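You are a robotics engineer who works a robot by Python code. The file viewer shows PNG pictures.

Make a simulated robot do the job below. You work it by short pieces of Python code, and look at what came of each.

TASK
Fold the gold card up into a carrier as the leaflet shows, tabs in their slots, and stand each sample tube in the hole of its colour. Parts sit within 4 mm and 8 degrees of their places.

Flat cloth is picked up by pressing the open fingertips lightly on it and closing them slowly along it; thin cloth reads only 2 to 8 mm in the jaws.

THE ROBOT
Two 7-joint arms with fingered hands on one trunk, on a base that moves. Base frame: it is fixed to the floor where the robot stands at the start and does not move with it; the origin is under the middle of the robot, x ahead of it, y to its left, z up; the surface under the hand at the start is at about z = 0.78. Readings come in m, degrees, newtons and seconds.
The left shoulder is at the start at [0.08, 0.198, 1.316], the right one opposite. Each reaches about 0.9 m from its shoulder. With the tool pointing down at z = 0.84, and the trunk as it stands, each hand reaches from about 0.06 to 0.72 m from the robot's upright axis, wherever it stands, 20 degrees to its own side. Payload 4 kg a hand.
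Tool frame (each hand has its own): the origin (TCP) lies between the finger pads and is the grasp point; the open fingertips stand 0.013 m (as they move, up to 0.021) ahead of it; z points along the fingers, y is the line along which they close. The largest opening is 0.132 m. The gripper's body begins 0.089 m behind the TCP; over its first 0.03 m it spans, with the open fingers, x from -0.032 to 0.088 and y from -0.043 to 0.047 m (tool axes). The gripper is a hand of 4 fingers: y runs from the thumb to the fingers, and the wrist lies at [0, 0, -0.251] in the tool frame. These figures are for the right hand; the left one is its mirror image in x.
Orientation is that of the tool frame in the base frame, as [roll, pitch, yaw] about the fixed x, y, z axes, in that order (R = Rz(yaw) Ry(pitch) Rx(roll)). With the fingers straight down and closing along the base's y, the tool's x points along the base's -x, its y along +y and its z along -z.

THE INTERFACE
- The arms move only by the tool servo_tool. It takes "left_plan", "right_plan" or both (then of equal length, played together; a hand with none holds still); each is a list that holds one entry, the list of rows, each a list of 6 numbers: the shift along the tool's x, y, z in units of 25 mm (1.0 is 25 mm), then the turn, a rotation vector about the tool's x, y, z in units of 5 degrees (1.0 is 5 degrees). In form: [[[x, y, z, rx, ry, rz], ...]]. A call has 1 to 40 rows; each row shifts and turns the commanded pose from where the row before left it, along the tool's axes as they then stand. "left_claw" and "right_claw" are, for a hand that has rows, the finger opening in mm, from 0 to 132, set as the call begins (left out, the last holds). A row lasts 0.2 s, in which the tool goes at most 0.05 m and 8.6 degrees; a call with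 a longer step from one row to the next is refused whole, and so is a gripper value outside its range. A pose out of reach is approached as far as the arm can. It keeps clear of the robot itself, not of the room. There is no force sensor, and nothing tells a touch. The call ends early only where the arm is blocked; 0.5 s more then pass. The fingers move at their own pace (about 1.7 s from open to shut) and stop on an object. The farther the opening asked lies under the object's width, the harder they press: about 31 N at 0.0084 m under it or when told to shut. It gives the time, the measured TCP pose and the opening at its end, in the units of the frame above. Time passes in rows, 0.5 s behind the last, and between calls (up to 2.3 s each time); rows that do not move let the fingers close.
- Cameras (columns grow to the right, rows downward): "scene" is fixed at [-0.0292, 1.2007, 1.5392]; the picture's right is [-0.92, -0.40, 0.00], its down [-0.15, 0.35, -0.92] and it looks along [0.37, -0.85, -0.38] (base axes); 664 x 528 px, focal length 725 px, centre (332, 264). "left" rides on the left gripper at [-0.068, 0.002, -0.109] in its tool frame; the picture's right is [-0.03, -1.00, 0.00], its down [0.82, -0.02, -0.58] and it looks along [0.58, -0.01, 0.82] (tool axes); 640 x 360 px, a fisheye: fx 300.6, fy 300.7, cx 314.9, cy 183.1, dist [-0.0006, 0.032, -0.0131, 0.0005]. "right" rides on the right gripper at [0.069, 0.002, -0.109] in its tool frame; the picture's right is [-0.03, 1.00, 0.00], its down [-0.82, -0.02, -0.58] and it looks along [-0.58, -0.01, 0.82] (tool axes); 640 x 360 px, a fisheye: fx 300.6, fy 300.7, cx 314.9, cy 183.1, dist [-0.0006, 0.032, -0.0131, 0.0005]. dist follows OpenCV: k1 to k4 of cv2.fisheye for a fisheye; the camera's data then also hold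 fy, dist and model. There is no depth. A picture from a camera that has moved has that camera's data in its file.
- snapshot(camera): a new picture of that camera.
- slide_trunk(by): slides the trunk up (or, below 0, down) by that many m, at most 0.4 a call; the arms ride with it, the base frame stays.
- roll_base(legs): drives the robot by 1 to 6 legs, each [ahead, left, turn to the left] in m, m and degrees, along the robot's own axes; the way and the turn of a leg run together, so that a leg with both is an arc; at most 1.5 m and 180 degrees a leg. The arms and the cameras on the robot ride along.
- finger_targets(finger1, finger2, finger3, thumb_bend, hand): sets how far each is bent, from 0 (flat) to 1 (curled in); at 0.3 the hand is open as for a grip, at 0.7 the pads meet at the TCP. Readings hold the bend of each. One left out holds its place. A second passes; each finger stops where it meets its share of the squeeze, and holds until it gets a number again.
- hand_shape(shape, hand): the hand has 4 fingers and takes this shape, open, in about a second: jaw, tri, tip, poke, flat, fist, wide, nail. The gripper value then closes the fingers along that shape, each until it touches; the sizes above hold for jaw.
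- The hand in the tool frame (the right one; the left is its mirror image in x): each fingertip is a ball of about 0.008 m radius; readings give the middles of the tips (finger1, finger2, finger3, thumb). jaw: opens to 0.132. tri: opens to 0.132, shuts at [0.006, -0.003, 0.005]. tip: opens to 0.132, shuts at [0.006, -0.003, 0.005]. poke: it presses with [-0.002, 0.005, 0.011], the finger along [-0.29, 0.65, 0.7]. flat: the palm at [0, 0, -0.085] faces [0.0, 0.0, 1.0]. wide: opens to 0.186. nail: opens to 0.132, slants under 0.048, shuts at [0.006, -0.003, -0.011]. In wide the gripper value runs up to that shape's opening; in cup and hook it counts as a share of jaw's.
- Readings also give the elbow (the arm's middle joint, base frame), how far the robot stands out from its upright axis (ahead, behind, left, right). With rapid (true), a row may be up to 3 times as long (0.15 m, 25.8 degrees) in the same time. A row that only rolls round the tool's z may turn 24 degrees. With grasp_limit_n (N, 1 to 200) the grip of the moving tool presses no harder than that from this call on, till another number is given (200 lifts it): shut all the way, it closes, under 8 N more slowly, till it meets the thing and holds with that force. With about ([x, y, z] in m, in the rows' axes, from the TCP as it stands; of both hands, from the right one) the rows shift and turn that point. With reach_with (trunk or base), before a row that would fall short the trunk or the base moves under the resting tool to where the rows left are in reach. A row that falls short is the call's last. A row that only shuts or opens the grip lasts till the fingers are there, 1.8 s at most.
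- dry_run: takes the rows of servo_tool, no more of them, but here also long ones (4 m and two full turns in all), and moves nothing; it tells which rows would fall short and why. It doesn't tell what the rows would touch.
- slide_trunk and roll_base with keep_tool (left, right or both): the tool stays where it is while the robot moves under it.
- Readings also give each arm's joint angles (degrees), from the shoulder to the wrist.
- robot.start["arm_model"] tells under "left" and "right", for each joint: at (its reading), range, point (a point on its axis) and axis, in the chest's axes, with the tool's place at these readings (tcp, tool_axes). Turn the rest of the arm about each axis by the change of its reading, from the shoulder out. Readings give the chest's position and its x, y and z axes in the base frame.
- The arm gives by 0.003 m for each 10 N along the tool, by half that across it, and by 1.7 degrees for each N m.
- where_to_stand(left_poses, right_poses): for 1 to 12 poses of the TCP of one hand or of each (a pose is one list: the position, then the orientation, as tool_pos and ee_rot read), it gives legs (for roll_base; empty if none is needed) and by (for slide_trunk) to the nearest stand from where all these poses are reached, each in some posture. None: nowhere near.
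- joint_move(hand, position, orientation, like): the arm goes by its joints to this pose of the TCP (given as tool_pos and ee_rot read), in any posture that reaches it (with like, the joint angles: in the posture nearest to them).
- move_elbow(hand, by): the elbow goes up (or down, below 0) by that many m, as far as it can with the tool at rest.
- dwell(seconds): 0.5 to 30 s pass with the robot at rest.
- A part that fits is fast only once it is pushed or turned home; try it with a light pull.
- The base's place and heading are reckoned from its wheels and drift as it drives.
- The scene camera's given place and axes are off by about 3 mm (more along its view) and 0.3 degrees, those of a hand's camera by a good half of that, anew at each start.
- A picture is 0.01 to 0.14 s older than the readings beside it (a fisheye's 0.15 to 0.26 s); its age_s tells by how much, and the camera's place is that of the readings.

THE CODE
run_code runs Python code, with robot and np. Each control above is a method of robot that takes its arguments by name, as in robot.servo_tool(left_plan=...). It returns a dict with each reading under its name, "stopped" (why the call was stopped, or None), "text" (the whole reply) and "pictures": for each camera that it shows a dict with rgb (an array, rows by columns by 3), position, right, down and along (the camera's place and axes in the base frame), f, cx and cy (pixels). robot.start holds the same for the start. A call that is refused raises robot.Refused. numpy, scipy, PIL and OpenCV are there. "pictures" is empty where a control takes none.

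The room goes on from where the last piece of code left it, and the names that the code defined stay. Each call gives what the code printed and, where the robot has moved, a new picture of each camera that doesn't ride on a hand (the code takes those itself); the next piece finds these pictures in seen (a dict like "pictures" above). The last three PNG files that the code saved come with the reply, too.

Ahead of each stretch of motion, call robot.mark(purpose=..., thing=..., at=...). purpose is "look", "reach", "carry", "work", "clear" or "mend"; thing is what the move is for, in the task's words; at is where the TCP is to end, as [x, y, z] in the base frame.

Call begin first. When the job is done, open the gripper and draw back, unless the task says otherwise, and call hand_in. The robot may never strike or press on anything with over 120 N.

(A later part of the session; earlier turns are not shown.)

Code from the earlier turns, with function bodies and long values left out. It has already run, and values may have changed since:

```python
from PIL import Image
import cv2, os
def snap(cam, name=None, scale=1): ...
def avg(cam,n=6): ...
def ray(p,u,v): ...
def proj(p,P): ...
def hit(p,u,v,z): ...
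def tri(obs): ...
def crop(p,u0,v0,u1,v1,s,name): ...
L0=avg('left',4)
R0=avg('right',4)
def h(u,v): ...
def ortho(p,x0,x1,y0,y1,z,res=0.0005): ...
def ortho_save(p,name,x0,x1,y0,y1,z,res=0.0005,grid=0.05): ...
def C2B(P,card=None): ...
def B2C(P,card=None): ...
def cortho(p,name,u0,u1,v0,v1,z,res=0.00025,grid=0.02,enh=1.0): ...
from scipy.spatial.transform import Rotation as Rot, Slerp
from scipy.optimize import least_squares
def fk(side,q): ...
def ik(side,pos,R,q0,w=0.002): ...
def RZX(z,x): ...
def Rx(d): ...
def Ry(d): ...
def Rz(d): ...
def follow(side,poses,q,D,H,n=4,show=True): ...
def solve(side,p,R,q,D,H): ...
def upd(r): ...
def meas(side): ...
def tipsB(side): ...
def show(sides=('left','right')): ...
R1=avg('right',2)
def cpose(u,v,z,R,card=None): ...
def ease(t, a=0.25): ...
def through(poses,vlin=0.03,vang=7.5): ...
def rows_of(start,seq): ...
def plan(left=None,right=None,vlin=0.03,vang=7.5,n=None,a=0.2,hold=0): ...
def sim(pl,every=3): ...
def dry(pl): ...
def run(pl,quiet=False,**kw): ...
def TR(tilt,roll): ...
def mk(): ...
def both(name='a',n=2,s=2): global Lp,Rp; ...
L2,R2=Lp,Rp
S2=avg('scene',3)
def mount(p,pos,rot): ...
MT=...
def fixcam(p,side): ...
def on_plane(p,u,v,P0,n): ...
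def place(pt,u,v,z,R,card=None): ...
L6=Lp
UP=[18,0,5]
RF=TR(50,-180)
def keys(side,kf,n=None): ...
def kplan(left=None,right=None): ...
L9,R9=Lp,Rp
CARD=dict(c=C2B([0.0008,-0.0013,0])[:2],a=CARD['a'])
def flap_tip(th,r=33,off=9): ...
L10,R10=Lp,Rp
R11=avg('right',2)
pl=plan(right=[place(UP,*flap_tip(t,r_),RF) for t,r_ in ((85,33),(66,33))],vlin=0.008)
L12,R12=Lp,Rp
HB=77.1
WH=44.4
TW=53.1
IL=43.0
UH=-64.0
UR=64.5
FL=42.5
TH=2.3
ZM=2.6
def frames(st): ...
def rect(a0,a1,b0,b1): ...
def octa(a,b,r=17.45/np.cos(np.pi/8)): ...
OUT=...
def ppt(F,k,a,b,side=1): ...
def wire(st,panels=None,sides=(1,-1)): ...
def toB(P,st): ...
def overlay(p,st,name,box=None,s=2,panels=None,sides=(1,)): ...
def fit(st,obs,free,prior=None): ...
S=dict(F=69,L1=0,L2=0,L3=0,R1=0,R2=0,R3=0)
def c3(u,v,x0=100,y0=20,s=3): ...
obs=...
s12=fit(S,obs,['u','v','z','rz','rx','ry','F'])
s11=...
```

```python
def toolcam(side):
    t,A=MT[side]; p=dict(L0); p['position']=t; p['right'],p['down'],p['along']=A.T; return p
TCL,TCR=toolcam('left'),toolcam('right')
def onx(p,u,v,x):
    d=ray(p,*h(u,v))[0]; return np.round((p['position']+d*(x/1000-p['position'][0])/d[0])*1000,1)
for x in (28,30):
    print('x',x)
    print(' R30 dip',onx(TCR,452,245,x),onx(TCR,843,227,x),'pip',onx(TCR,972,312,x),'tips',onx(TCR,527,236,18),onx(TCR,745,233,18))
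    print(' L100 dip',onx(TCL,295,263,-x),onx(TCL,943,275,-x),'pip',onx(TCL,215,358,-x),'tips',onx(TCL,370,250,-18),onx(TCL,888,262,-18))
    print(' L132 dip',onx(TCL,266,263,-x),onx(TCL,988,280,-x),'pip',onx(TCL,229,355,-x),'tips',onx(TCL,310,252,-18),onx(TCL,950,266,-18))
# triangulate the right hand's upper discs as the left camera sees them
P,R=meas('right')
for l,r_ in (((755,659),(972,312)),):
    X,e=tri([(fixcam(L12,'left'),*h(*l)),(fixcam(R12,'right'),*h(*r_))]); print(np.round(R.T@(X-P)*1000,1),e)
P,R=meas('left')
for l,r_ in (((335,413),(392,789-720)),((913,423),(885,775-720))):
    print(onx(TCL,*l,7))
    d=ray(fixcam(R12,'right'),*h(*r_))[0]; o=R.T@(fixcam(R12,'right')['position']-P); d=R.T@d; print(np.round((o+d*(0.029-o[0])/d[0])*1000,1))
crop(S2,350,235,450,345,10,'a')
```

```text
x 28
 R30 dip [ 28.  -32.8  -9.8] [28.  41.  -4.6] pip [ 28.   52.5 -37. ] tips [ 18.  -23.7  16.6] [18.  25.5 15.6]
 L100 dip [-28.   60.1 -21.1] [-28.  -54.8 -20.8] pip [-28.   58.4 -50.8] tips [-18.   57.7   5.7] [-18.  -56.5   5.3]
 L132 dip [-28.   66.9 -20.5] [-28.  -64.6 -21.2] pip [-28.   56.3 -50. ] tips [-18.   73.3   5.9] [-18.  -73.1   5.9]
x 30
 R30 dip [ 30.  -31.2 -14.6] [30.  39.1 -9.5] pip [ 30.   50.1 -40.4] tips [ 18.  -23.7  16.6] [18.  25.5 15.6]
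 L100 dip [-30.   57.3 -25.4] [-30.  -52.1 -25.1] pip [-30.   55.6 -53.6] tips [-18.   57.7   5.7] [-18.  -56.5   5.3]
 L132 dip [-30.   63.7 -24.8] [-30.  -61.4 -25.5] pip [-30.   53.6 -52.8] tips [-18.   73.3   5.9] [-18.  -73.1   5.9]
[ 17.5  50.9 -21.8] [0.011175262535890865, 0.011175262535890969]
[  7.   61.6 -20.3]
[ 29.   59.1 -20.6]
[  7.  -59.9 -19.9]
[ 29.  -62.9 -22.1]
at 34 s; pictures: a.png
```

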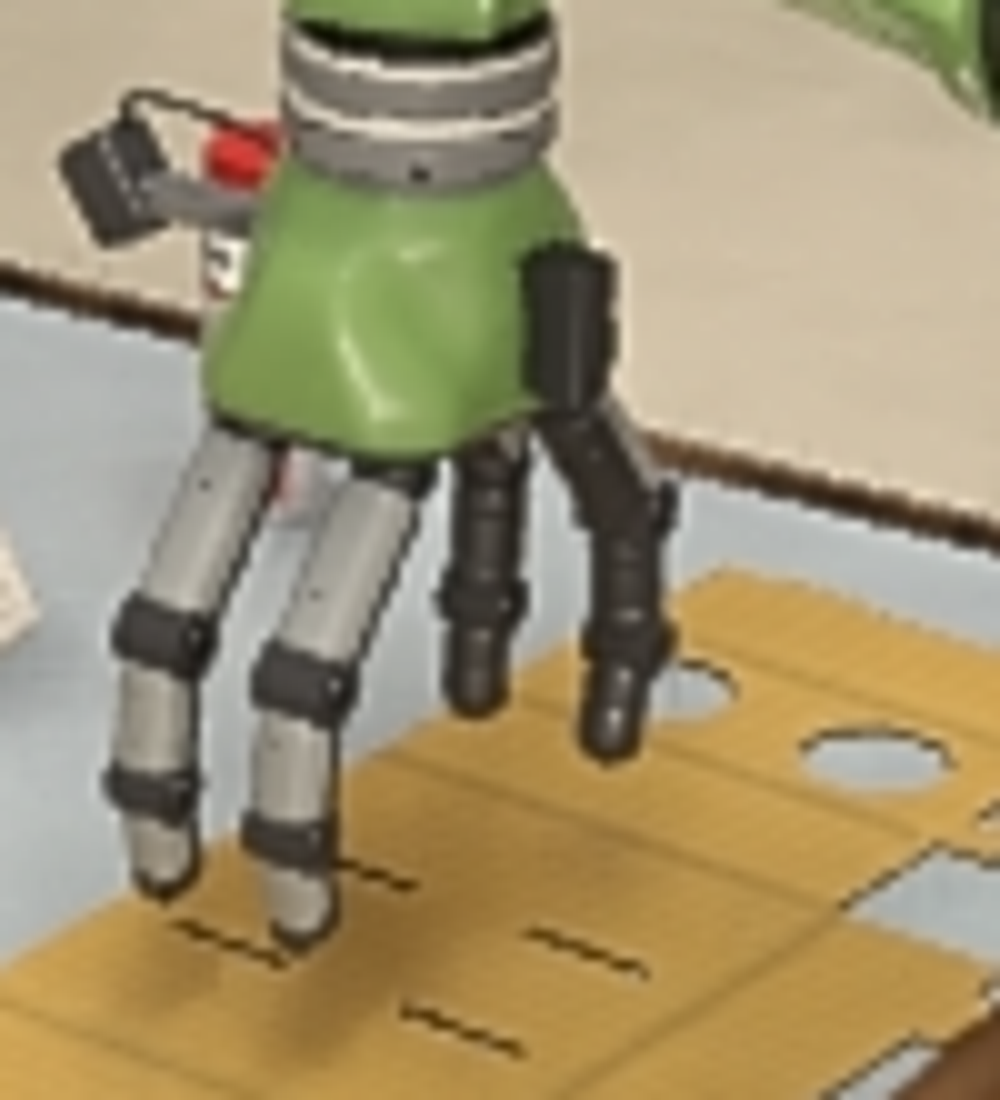

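```python
from scipy.ndimage import map_coordinates, gaussian_filter
def tipset(side,y):
    return np.array([[sx*18.0,sy*y,5.0] for sx in (1,-1) for sy in (1,-1)])
def adj(tc,x):
    p=dict(tc); p['position']=tc['position']+np.array(x[:3])/1000
    A=Rot.from_rotvec(np.radians(x[3:6])).as_matrix()@np.array([tc['right'],tc['down'],tc['along']]).T
    p['right'],p['down'],p['along']=A.T; return p
def circ(p,c,r,phis):
    d=c/1000-p['position']; D=np.linalg.norm(d); d=d/D
    e1=np.cross(p['down'],d); e1/=np.linalg.norm(e1); e2=np.cross(d,e1); a=np.arcsin(r/1000/D)
    return proj(p,p['position']+np.cos(a)*d+np.sin(a)*(np.outer(np.cos(phis),e1)+np.outer(np.sin(phis),e2)))
def tip_edges(tc,rgb,c,r=8.0,rng=7):
    g=gaussian_filter(rgb.astype(float).mean(2),0.6); cu=proj(tc,c/1000)
    mid=np.radians(-35 if cu[0]<315 else -145); phis=mid+np.radians(np.linspace(-65,65,14))
    out=[]
    for q in circ(tc,c,r,phis):
        n=(q-cu)/np.linalg.norm(q-cu); ts=np.arange(-rng,rng,0.25); pts=q+np.outer(ts,n)
        v=map_coordinates(g,[pts[:,1],pts[:,0]],order=1); dv=np.gradient(v); i=np.argmax(dv)
        if dv[i]>2 and 0<i<len(ts)-1: out.append(pts[i])
    return np.array(out)
CAL={}
for side,tc,data in (('left',TCL,[(L0,73.8),(L2,58.0),(L6,58.0)]),('right',TCR,[(R0,73.7),(R1,73.7),(R2,23.0),(R9,23.0)])):
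    x=np.r_[np.zeros(6),8.0]
    for it in range(3):
        cam=adj(tc,x); E=[(c,tip_edges(cam,im['rgb'],c,x[6],7 if it==0 else 3)) for im,y in data for c in tipset(side,y)]
        E=[(c,e) for c,e in E if len(e)>4]
        def f(x):
            cam=adj(tc,x); r=[]
            for c,e in E:
                d=ray(cam,e[:,0],e[:,1]); v=c/1000-cam['position']
                r+=list(np.linalg.norm(np.cross(d,v),axis=1)*1000-x[6])
            return np.r_[r,x[:3]/2.0*0.6,x[3:6]/0.2*0.6]
        so=least_squares(f,x,loss='soft_l1',f_scale=0.4); x=so.x
    print(side,np.round(x,2),'rms',np.sqrt(np.mean(so.fun**2)),len(so.fun)); CAL[side]=x
    ims=[]
    for im,y in (data[0],data[2]):
        a=np.array(Image.fromarray(im['rgb']).crop((120,80,520,230)).resize((1600,600),Image.BICUBIC))
        for c in tipset(side,y):
            for cam,r,col in ((tc,8,(255,0,0)),(adj(tc,x),x[6],(0,255,0))):
                uv=(circ(cam,c,r,np.linspace(0,2*np.pi,40))+.5-[120,80])*4-.5
                cv2.polylines(a,[np.round(uv*16).astype(np.int32)],False,col,1,cv2.LINE_AA,4)
        ims.append(a)
    Image.fromarray(np.vstack(ims)).save(side+'_cal.png')
```

```text
left [ 0.01 -0.53  0.01 -0.08 -0.29  0.05  8.25] rms 0.26271832215451785 162
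right [-3.97 -0.97 -1.34 -0.11  0.24  0.13  7.9 ] rms 0.3160763952694334 211
at 34 s; pictures: left_cal.png, right_cal.png
```

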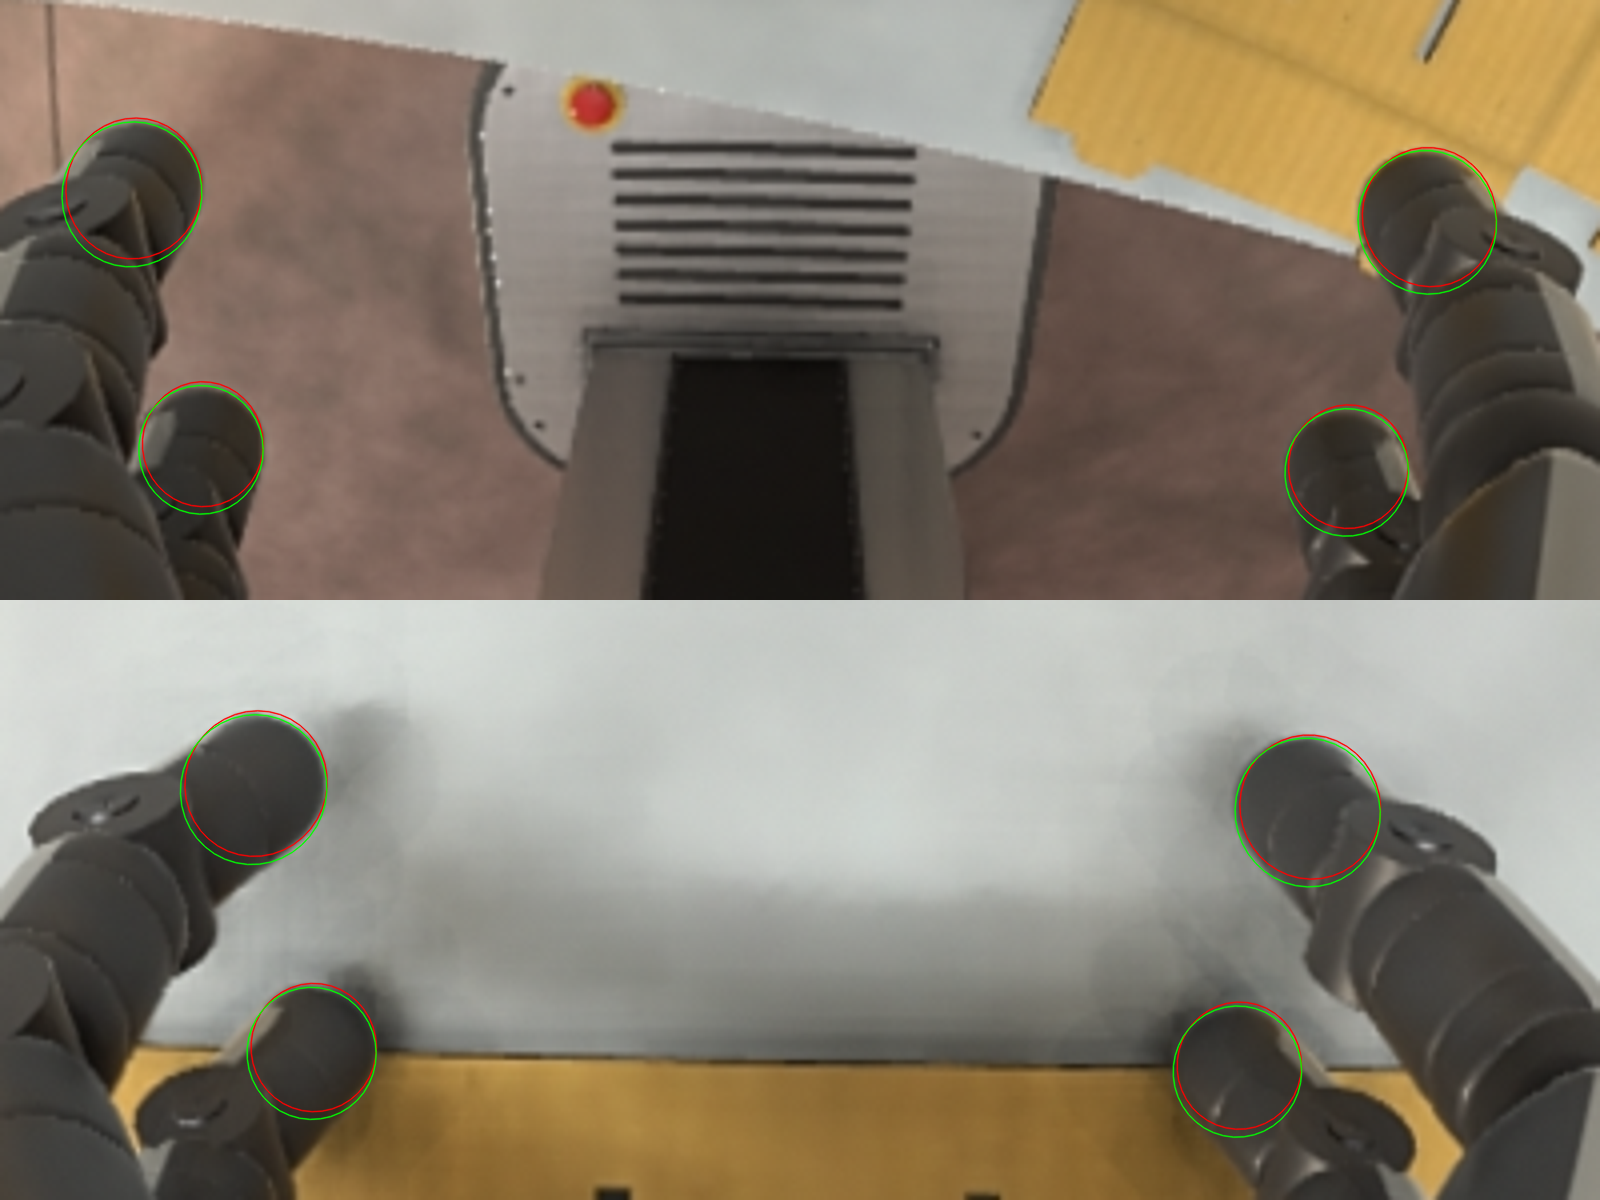

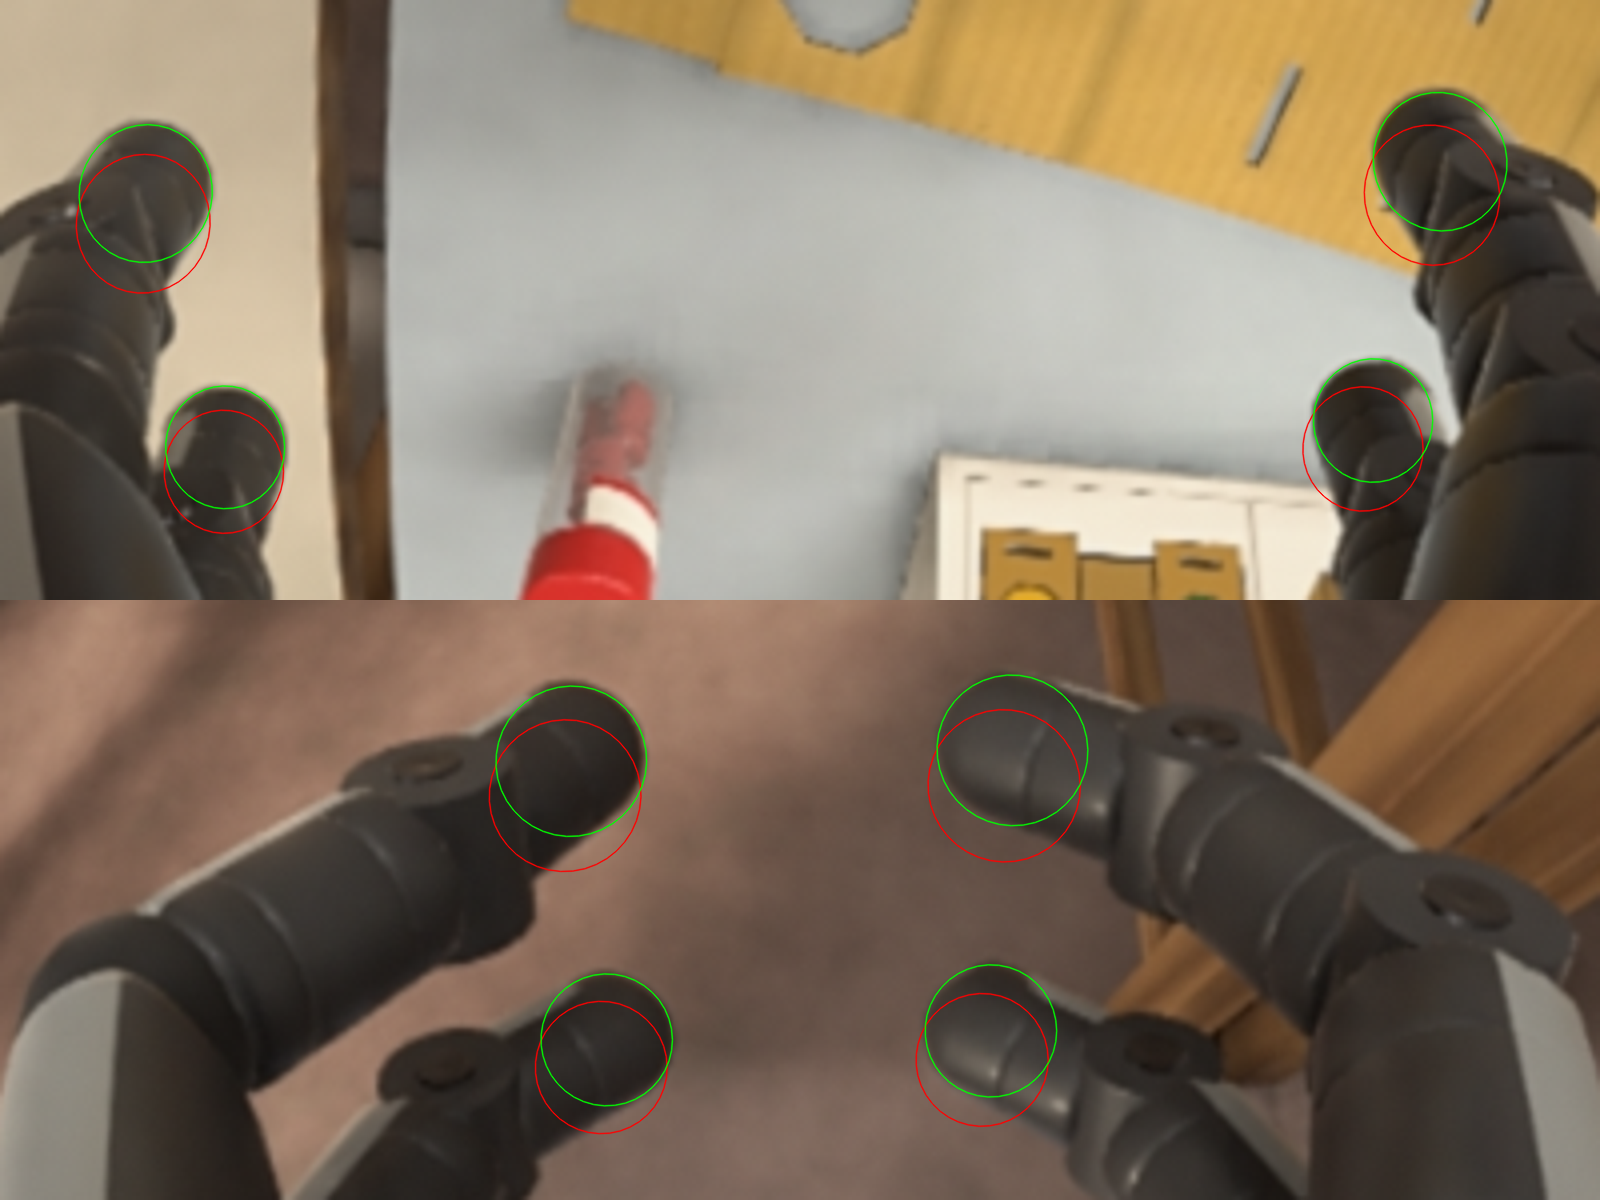

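```python
MT0=dict(MT)
for side,tc in (('left',TCL),('right',TCR)):
    c=adj(tc,CAL[side]); MT[side]=(c['position'],np.array([c['right'],c['down'],c['along']]).T)
TCL,TCR=toolcam('left'),toolcam('right')
x=28
print(' R30 dip',onx(TCR,452,245,x),onx(TCR,843,227,x),'pip',onx(TCR,972,312,30),'lower dip',onx(TCR,462,390,-8),onx(TCR,818,385,-8))
print(' L100 dip',onx(TCL,295,263,-x),onx(TCL,943,275,-x),'pip',onx(TCL,215,358,-30))
print(' L132 dip',onx(TCL,266,263,-x),onx(TCL,988,280,-x),'pip',onx(TCL,229,355,-30))
R12f=fixcam(R12,'right'); L12f=fixcam(L12,'left')
s12=fit(S,[(R12f,)+o[1:] for o in obs],['u','v','z','rz','rx','ry','F'])
obsL=[(L12f,'base',24.1,47.5,1,*h(512,73)),(L12f,'base',-24.1,47.5,1,*h(752,78)),(L12f,'base',24.1,16,1,*h(518,216)),(L12f,'base',-24.1,16,1,*h(738,220)),(L12f,'base',24.1,-47.5,1,*h(536,435)),(L12f,'base',-24.1,-47.5,1,*h(711,438)),
      (L12f,'L2',TW,UR,1,*h(10,97)),(L12f,'R2',TW,UR,1,*h(1246,125)),(L12f,'L2',TW,-75.8,1,*h(159,471))]
sL=fit(S,obsL,['u','v','z','rz','rx','ry'])
```

```text
R30 dip [ 28.  -30.8 -19.3] [ 28.   36.6 -14.9] pip [ 30.   44.5 -48.2] lower dip [ -8.  -37.4 -11.9] [ -8.   37.5 -13.1]
 L100 dip [-28.   60.5 -19.9] [-28.  -55.8 -19.6] pip [-30.   55.6 -53. ]
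 L132 dip [-28.   67.4 -19.3] [-28.  -65.6 -20.1] pip [-30.   53.6 -52.2]
{'u': 2.65, 'v': -0.85, 'z': -1.46, 'rz': 0.25, 'rx': -0.16, 'ry': 0.05, 'F': 68.85} rms px 0.41
{'u': 3.72, 'v': -0.3, 'z': -0.88, 'rz': 0.06, 'rx': 0.16, 'ry': -0.48} rms px 0.18
at 34 s; pictures: none, as the robot has not moved
```

```python
CARD=dict(c=C2B([0.0031,-0.0006,0])[:2],a=CARD['a']+np.radians(0.15)); ZM=1.5; RT=9.2
def flap_tip(th,r=33,off=RT+1.15):
    t=np.radians(th); return (UH-r*np.cos(t)-off*np.sin(t), 0, ZM+r*np.sin(t)-off*np.cos(t))
def look(name='a',n=2):
    global Lp,Rp,Sp
    both(name,n); Lp=fixcam(Lp,'left'); Rp=fixcam(Rp,'right'); Sp=avg('scene',3)
pl=plan(right=[place(UP,*flap_tip(t,r_),RF) for t,r_ in ((85,33),(104,33),(123,33))],vlin=0.008)
robot.mark(purpose='work',thing='front flap of the gold card',at=[float(x) for x in pl['right'][-1][0]])
r=run(pl)
R13=fixcam(avg('right',2),'right'); L13=fixcam(avg('left',2),'left')
pl=plan(right=[place(UP,*flap_tip(t,r_),RF) for t,r_ in ((100,33),(74,33))],vlin=0.008,hold=1)
r=run(pl)
look(); L14,R14=Lp,Rp
S['F']=123; overlay(R13,S,'b',(20,0,620,180),3,sides=(1,-1))
S['F']=88; overlay(R14,S,'c',(20,0,620,180),3,sides=(1,-1))
```

```text
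t 35.6 stopped None robot [-0.1588, -0.0604, -11.1] chest [-0.1596, -0.0613, 1.3093]
right card mm [-70.2  -0.1  26.1] rot [180.0, -50.3, -10.8] w 0.0284 q [-46.6, -34.1, 41.6, 81.3, 120.2, 66.9, -48.7]
    tips [[-54.6, -23.5, 36.6], [-78.0, -23.0, 9.2], [-77.8, 22.8, 8.9], [-54.9, 22.2, 36.4]]
right meas-cmd mm [-0.1 -0.1  1.9] deg [ 0.  -0.3  0. ]
t 37.1 stopped None robot [-0.1587, -0.0604, -11.1] chest [-0.1598, -0.0621, 1.3099]
right card mm [-97.8   0.3  20.6] rot [180.0, -50.2, -11.0] w 0.0302 q [-51.3, -37.1, 41.1, 83.5, 116.6, 69.8, -44.5]
    tips [[-81.8, -22.9, 30.5], [-105.8, -22.6, 3.8], [-105.4, 23.2, 3.4], [-82.5, 23.6, 31.4]]
right meas-cmd mm [0.6 0.3 0.8] deg [-0.  -0.2 -0.1]
at 37 s; pictures: scene, a.png, b.png, c.png
```

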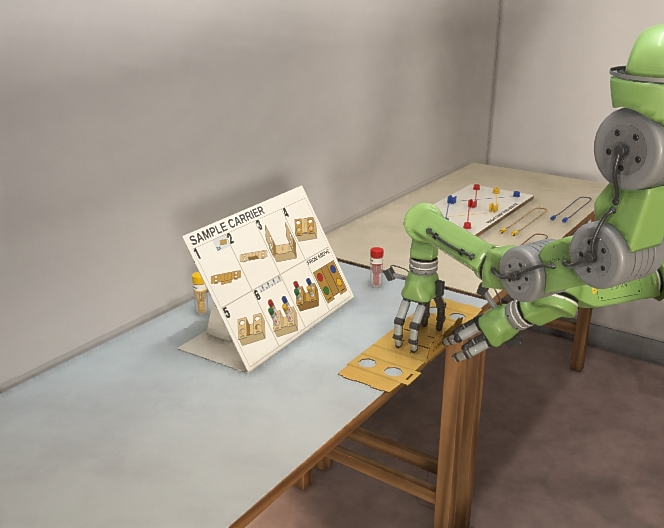

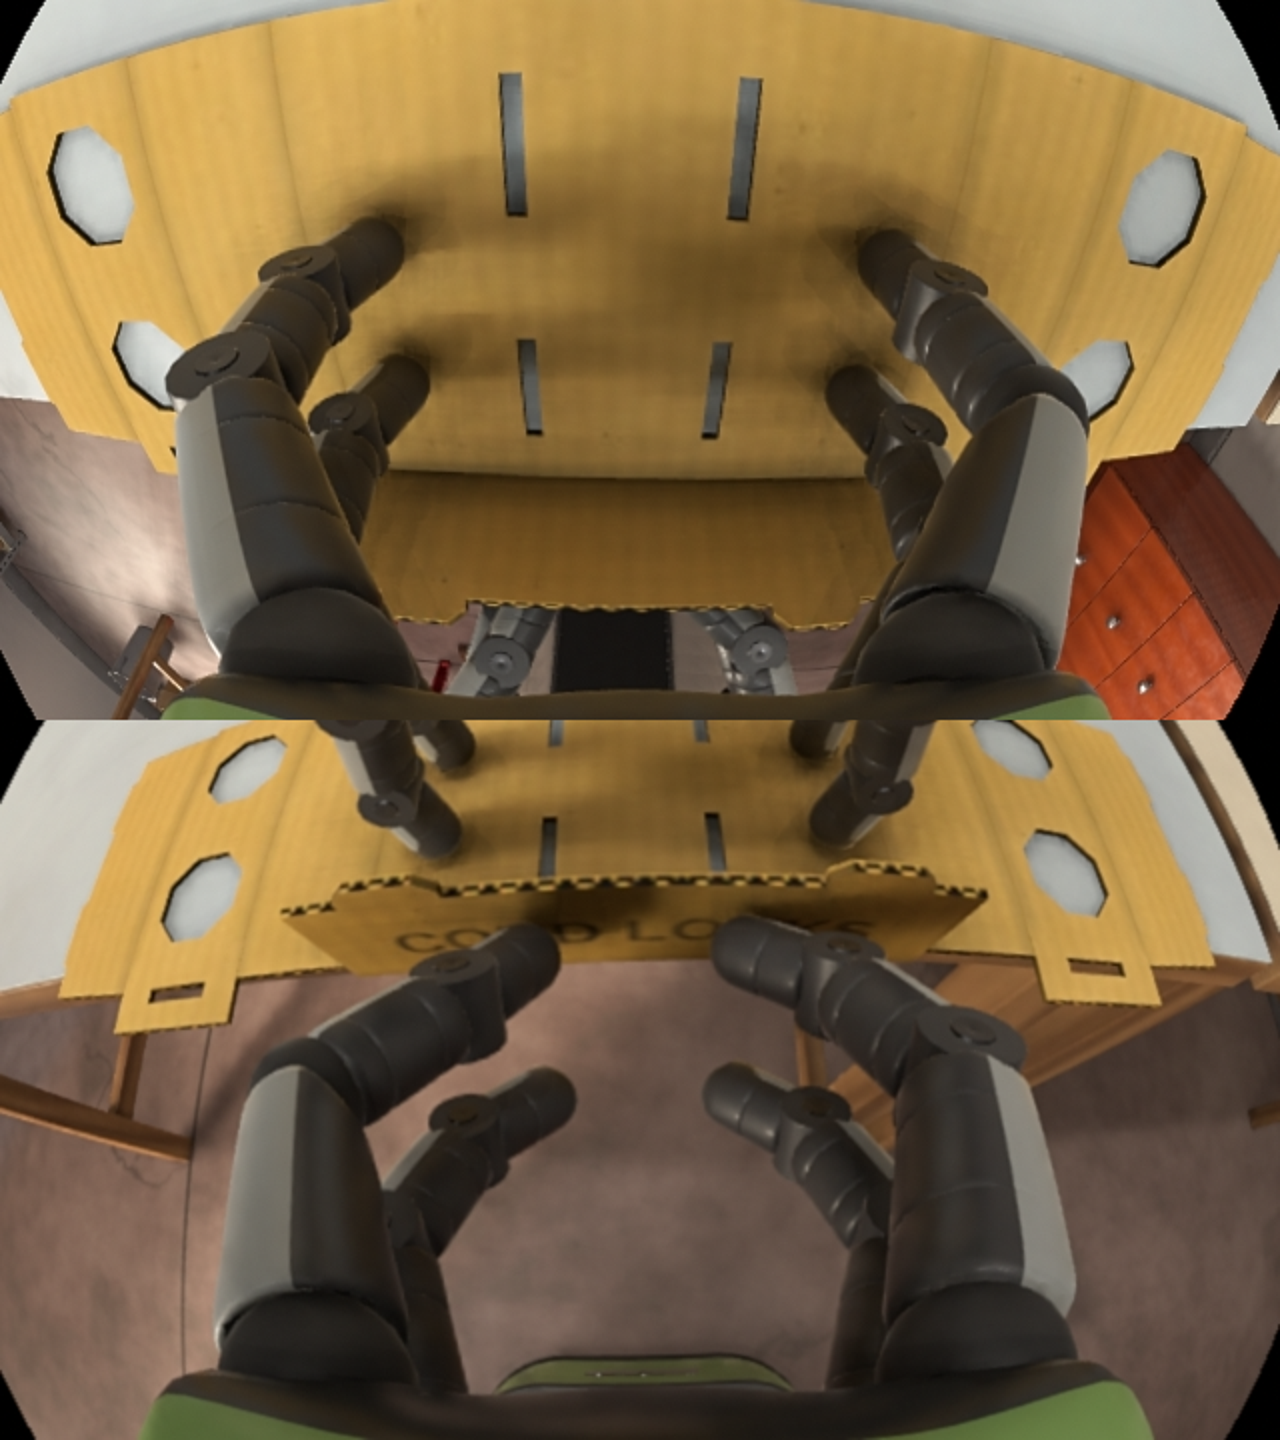

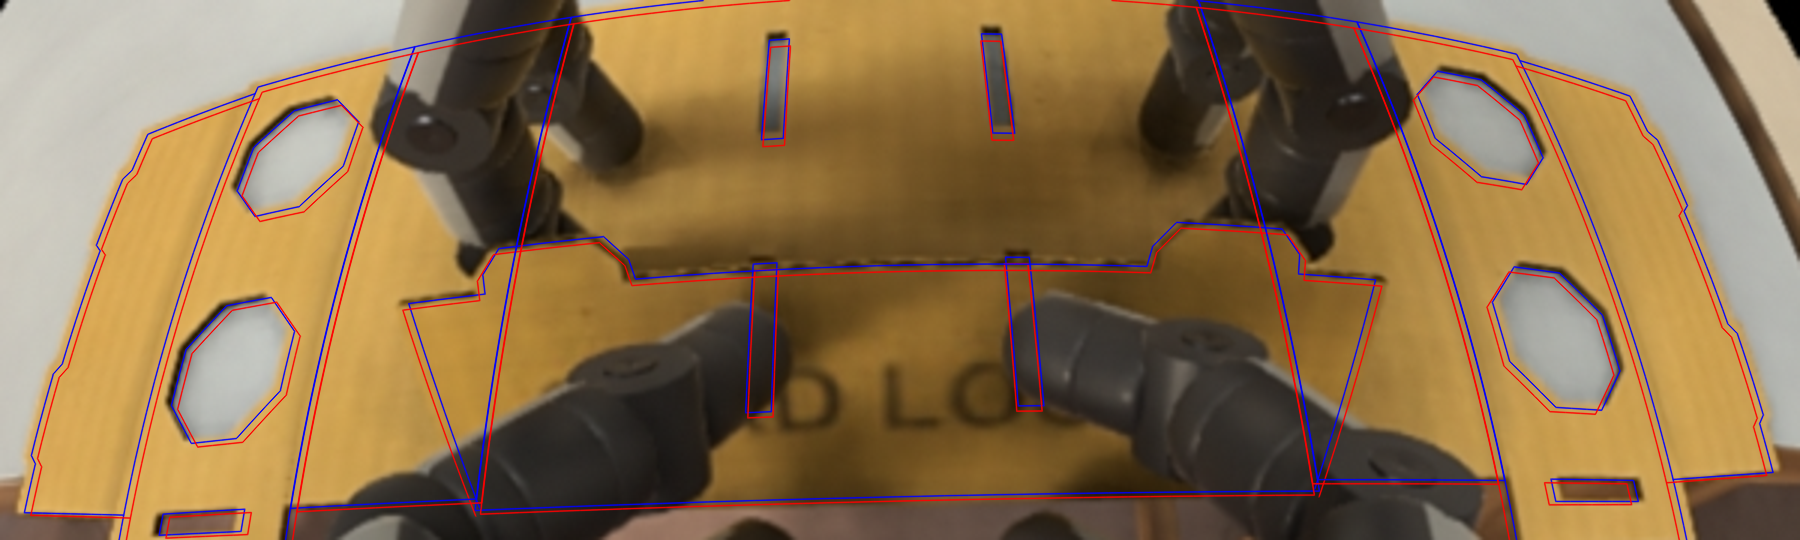

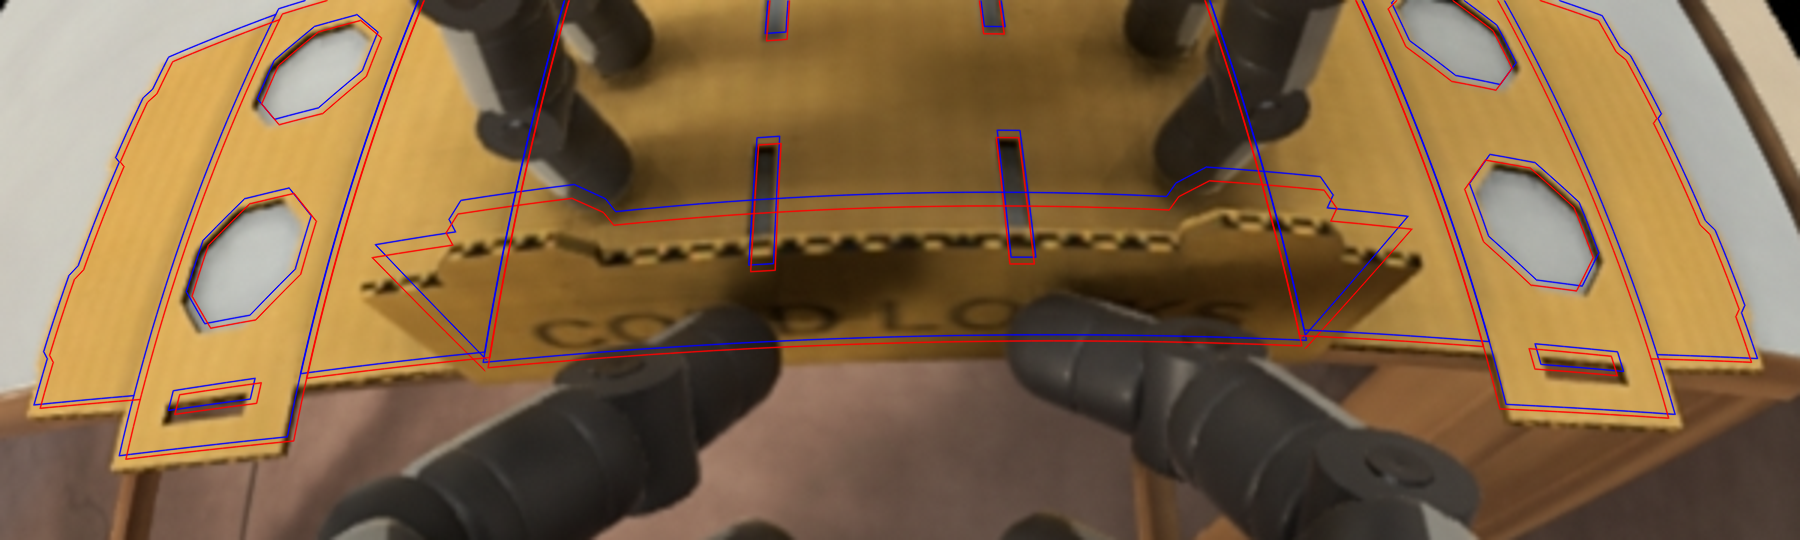

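```python
r=upd(robot.dwell(seconds=0.5)); look(); L15,R15=Lp,Rp; show()
crop(R15,20,0,320,180,6,'b'); crop(R15,320,0,620,180,6,'c')
```

```text
t 37.6 stopped None robot [-0.1587, -0.0604, -11.1] chest [-0.1598, -0.0621, 1.3099]
left card mm [-6.1 -0.7 16.9] rot [179.9, 0.2, 169.0] w 0.0993 q [-24.5, 9.4, 38.6, 46.9, 141.1, 116.3, -104.2]
    tips [[11.4, 57.6, 12.1], [-24.0, 57.3, 11.2], [-23.6, -58.7, 11.7], [11.2, -58.5, 12.5]]
right card mm [-97.7   0.2  20.6] rot [180.0, -50.2, -11.0] w 0.0302 q [-51.3, -37.1, 41.1, 83.5, 116.7, 69.8, -44.6]
    tips [[-81.7, -23.0, 30.5], [-105.7, -22.7, 3.8], [-105.3, 23.1, 3.4], [-82.4, 23.6, 31.4]]
at 38 s; pictures: scene, a.png, b.png, c.png
```

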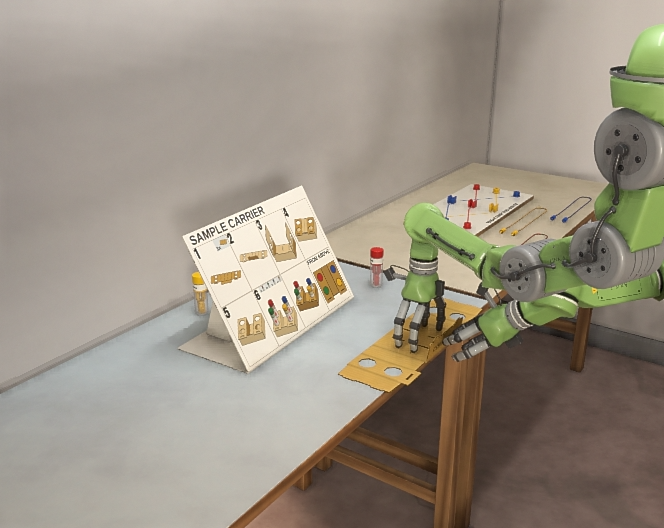

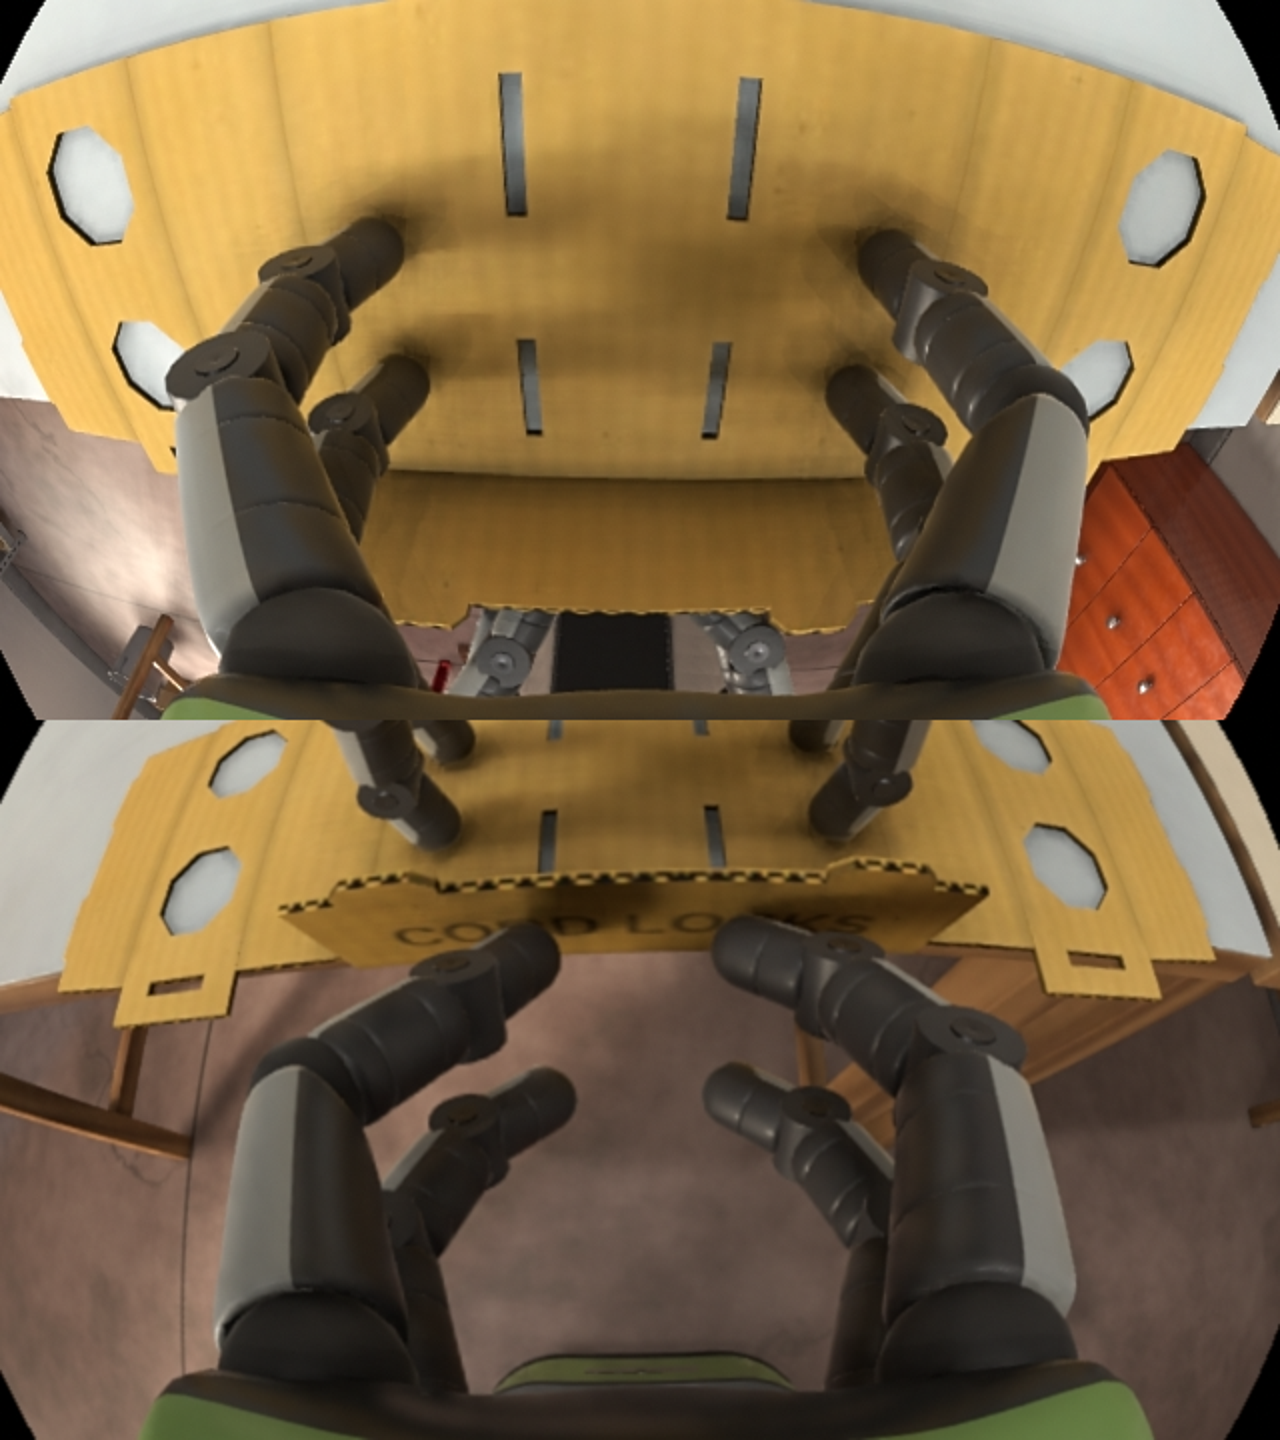

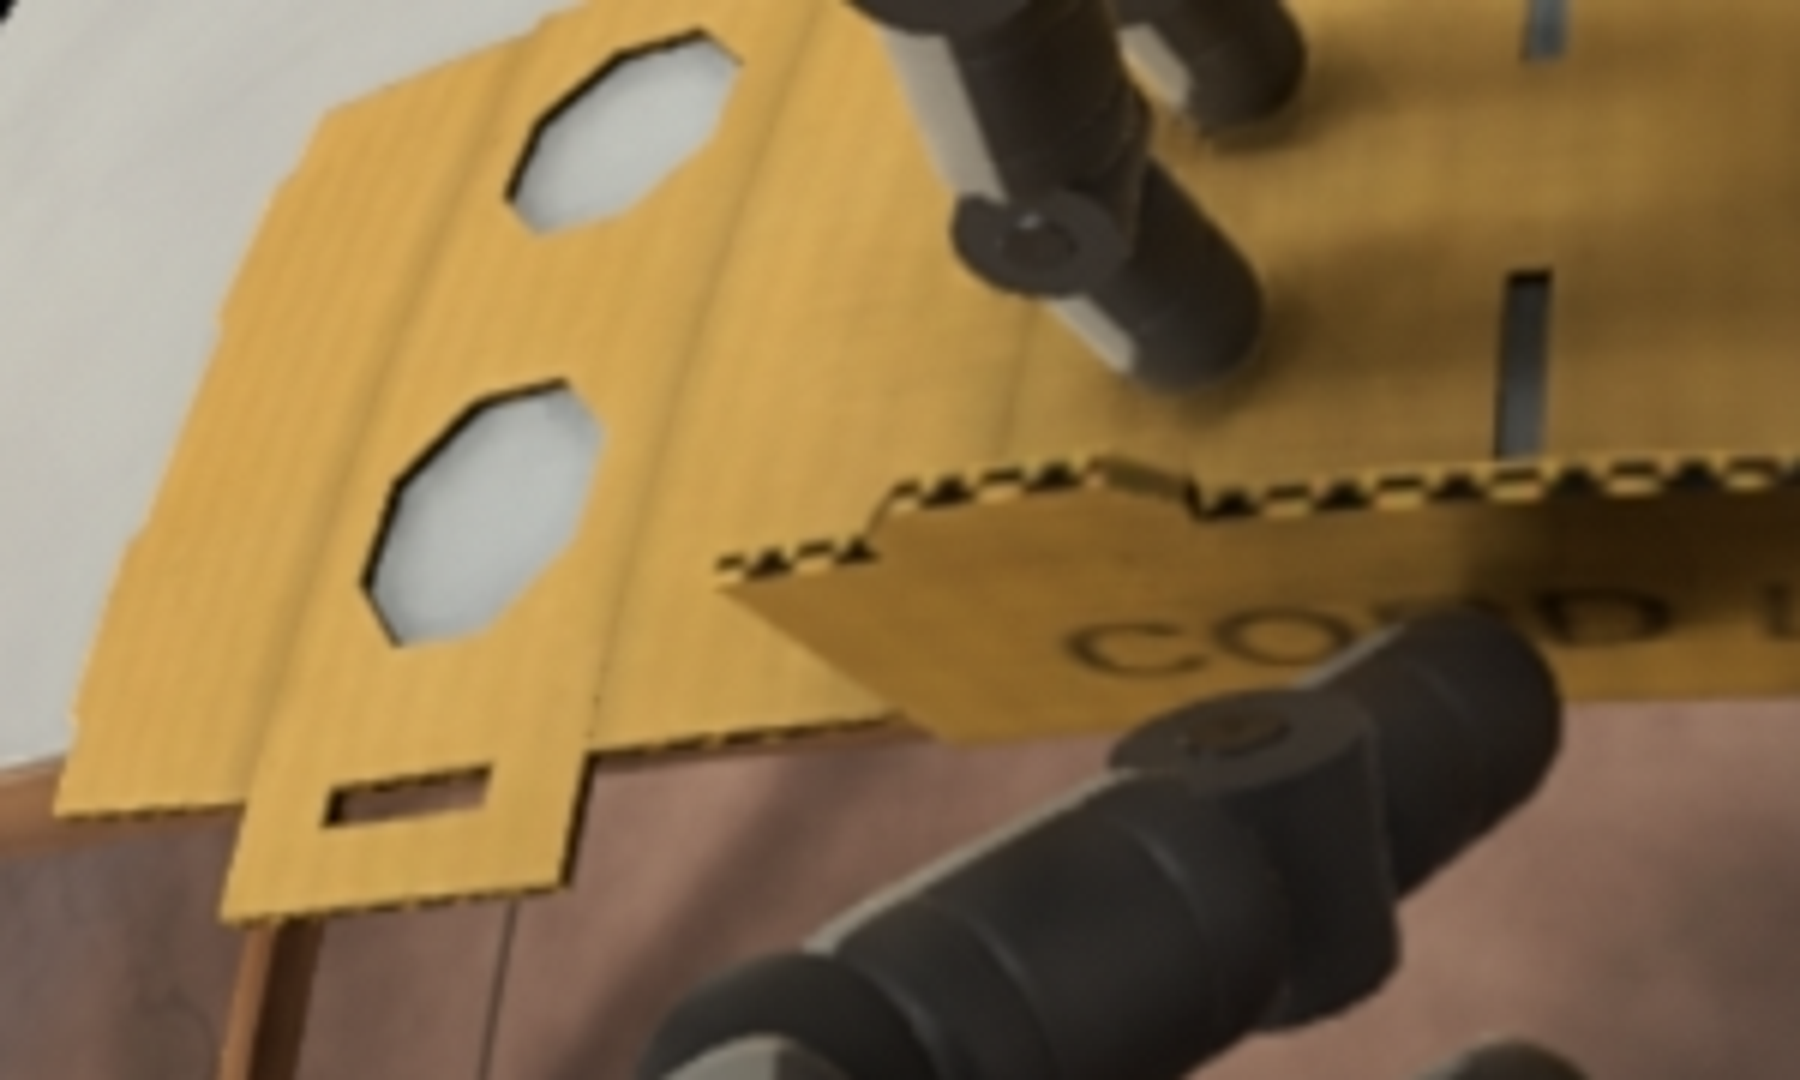

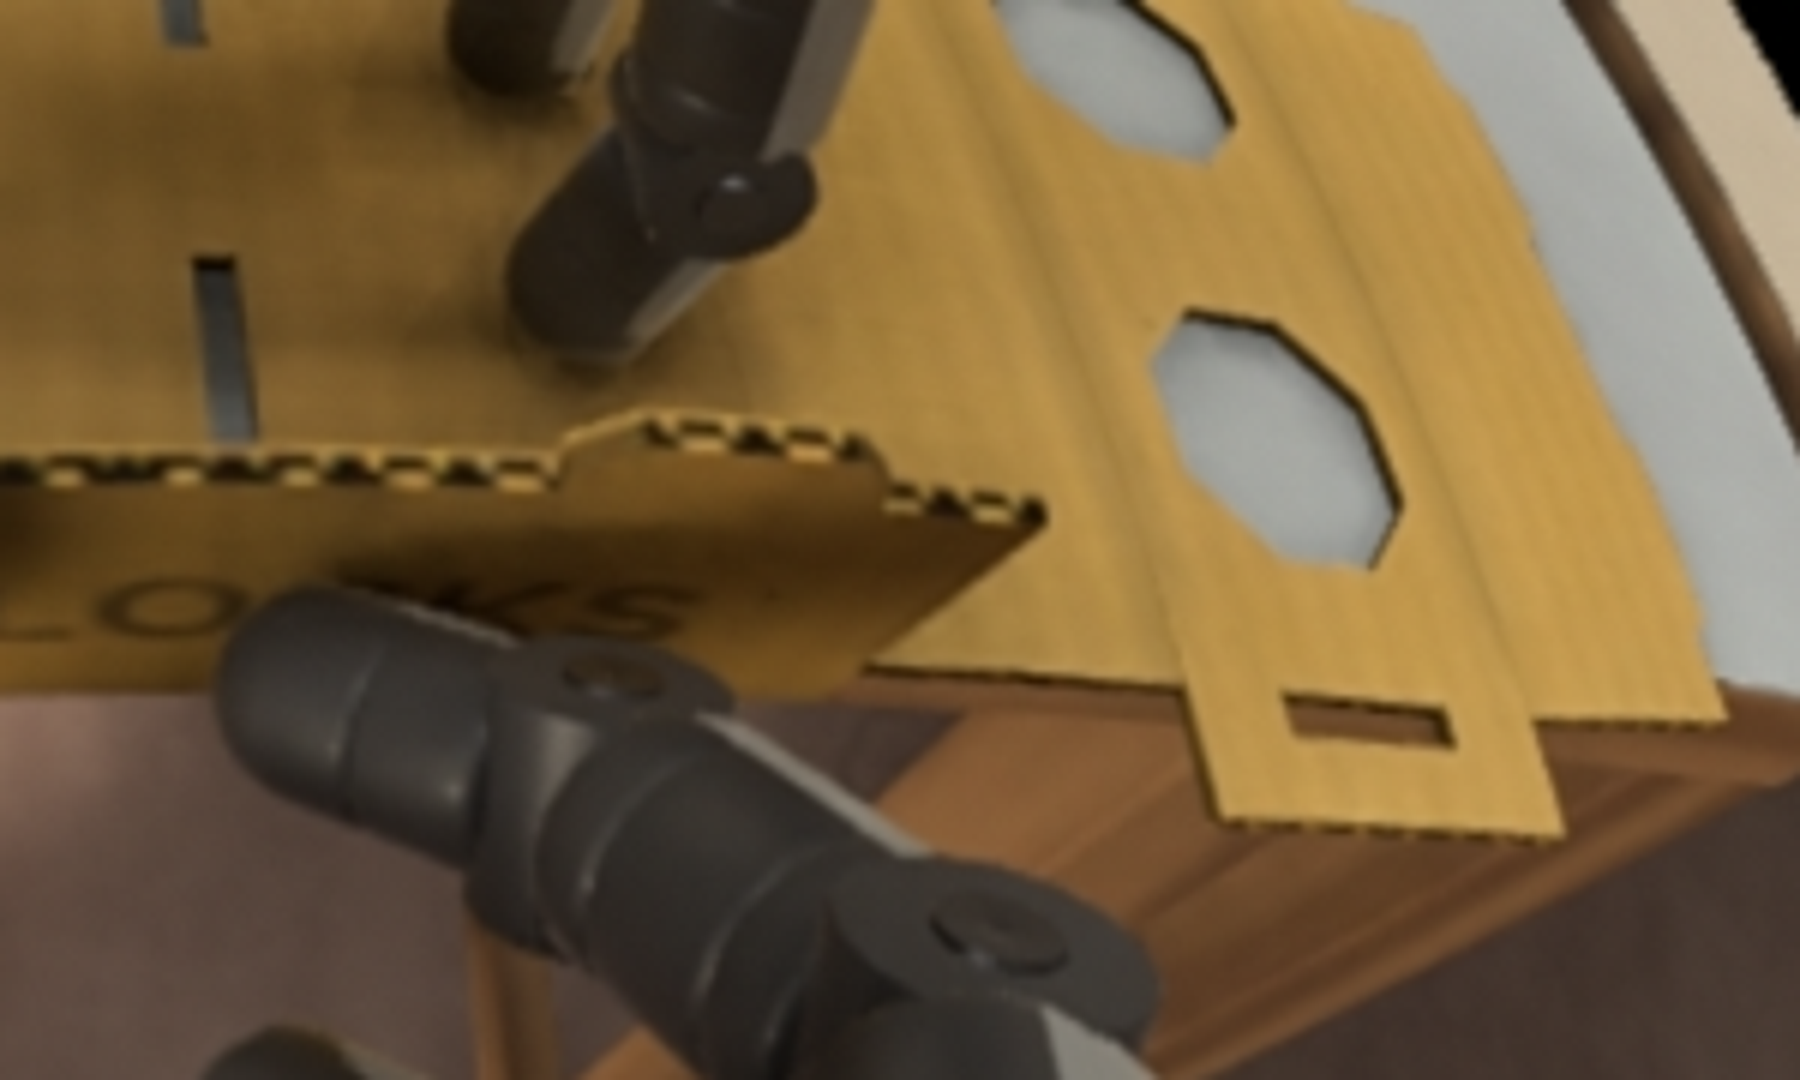

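```python
cl=lambda u,v:c3(u,v,20,0,6); cr=lambda u,v:c3(u,v,320,0,6)
obs=[(R15,'base',24.1,-16,1,*cl(1530,271)),(R15,'base',-24.1,-16,1,*cr(214,257)),(R15,'base',24.1,16,1,*cl(1545,60)),(R15,'base',-24.1,16,1,*cr(187,45)),
     (R15,'L2',0,-75.8,1,*cl(560,878)),(R15,'L2',TW,-75.8,1,*cl(220,915)),(R15,'R2',0,-75.8,1,*cr(1222,817)),(R15,'R2',TW,-75.8,1,*cr(1565,832)),
     (R15,'L2',13,-61.4,1,*cl(494,764)),(R15,'L2',38.9,-66.2,1,*cl(320,829)),(R15,'R2',13,-61.4,1,*cr(1282,692)),(R15,'R2',38.9,-66.2,1,*cr(1456,749)),
     (R15,'F',FL,HB,-1,*cl(718,588)),(R15,'F',FL,-HB,-1,*cr(1047,522)),(R15,'F',49.8,41.7,-1,*cl(1108,484)),(R15,'F',49.8,-41.7,-1,*cr(650,447)),(R15,'F',49.8,-41.7,1,*cr(645,411))]
S['F']=80
s15=fit(S,obs,['u','v','z','rz','rx','ry','F'])
overlay(R15,s15,'a',(20,0,320,180),6,sides=(1,-1)); overlay(R15,s15,'b',(320,0,620,180),6,sides=(1,-1))
sL=fit(dict(S,F=s15['F']),[(L15,)+o[1:5]+(o[5]-0.7,o[6]) for o in obsL],['u','v','z','rz','rx','ry'])
overlay(L15,sL,'c',(170,190,470,350),6,sides=(1,-1))
```

```text
{'u': -1.4, 'v': 0.22, 'z': 2.22, 'rz': 0.05, 'rx': 0.04, 'ry': -0.17, 'F': 80.86} rms px 0.53
{'u': 0.57, 'v': 0.33, 'z': 0.02, 'rz': -0.25, 'rx': 0.37, 'ry': -0.48} rms px 0.18
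at 38 s; pictures: a.png, b.png, c.png
```

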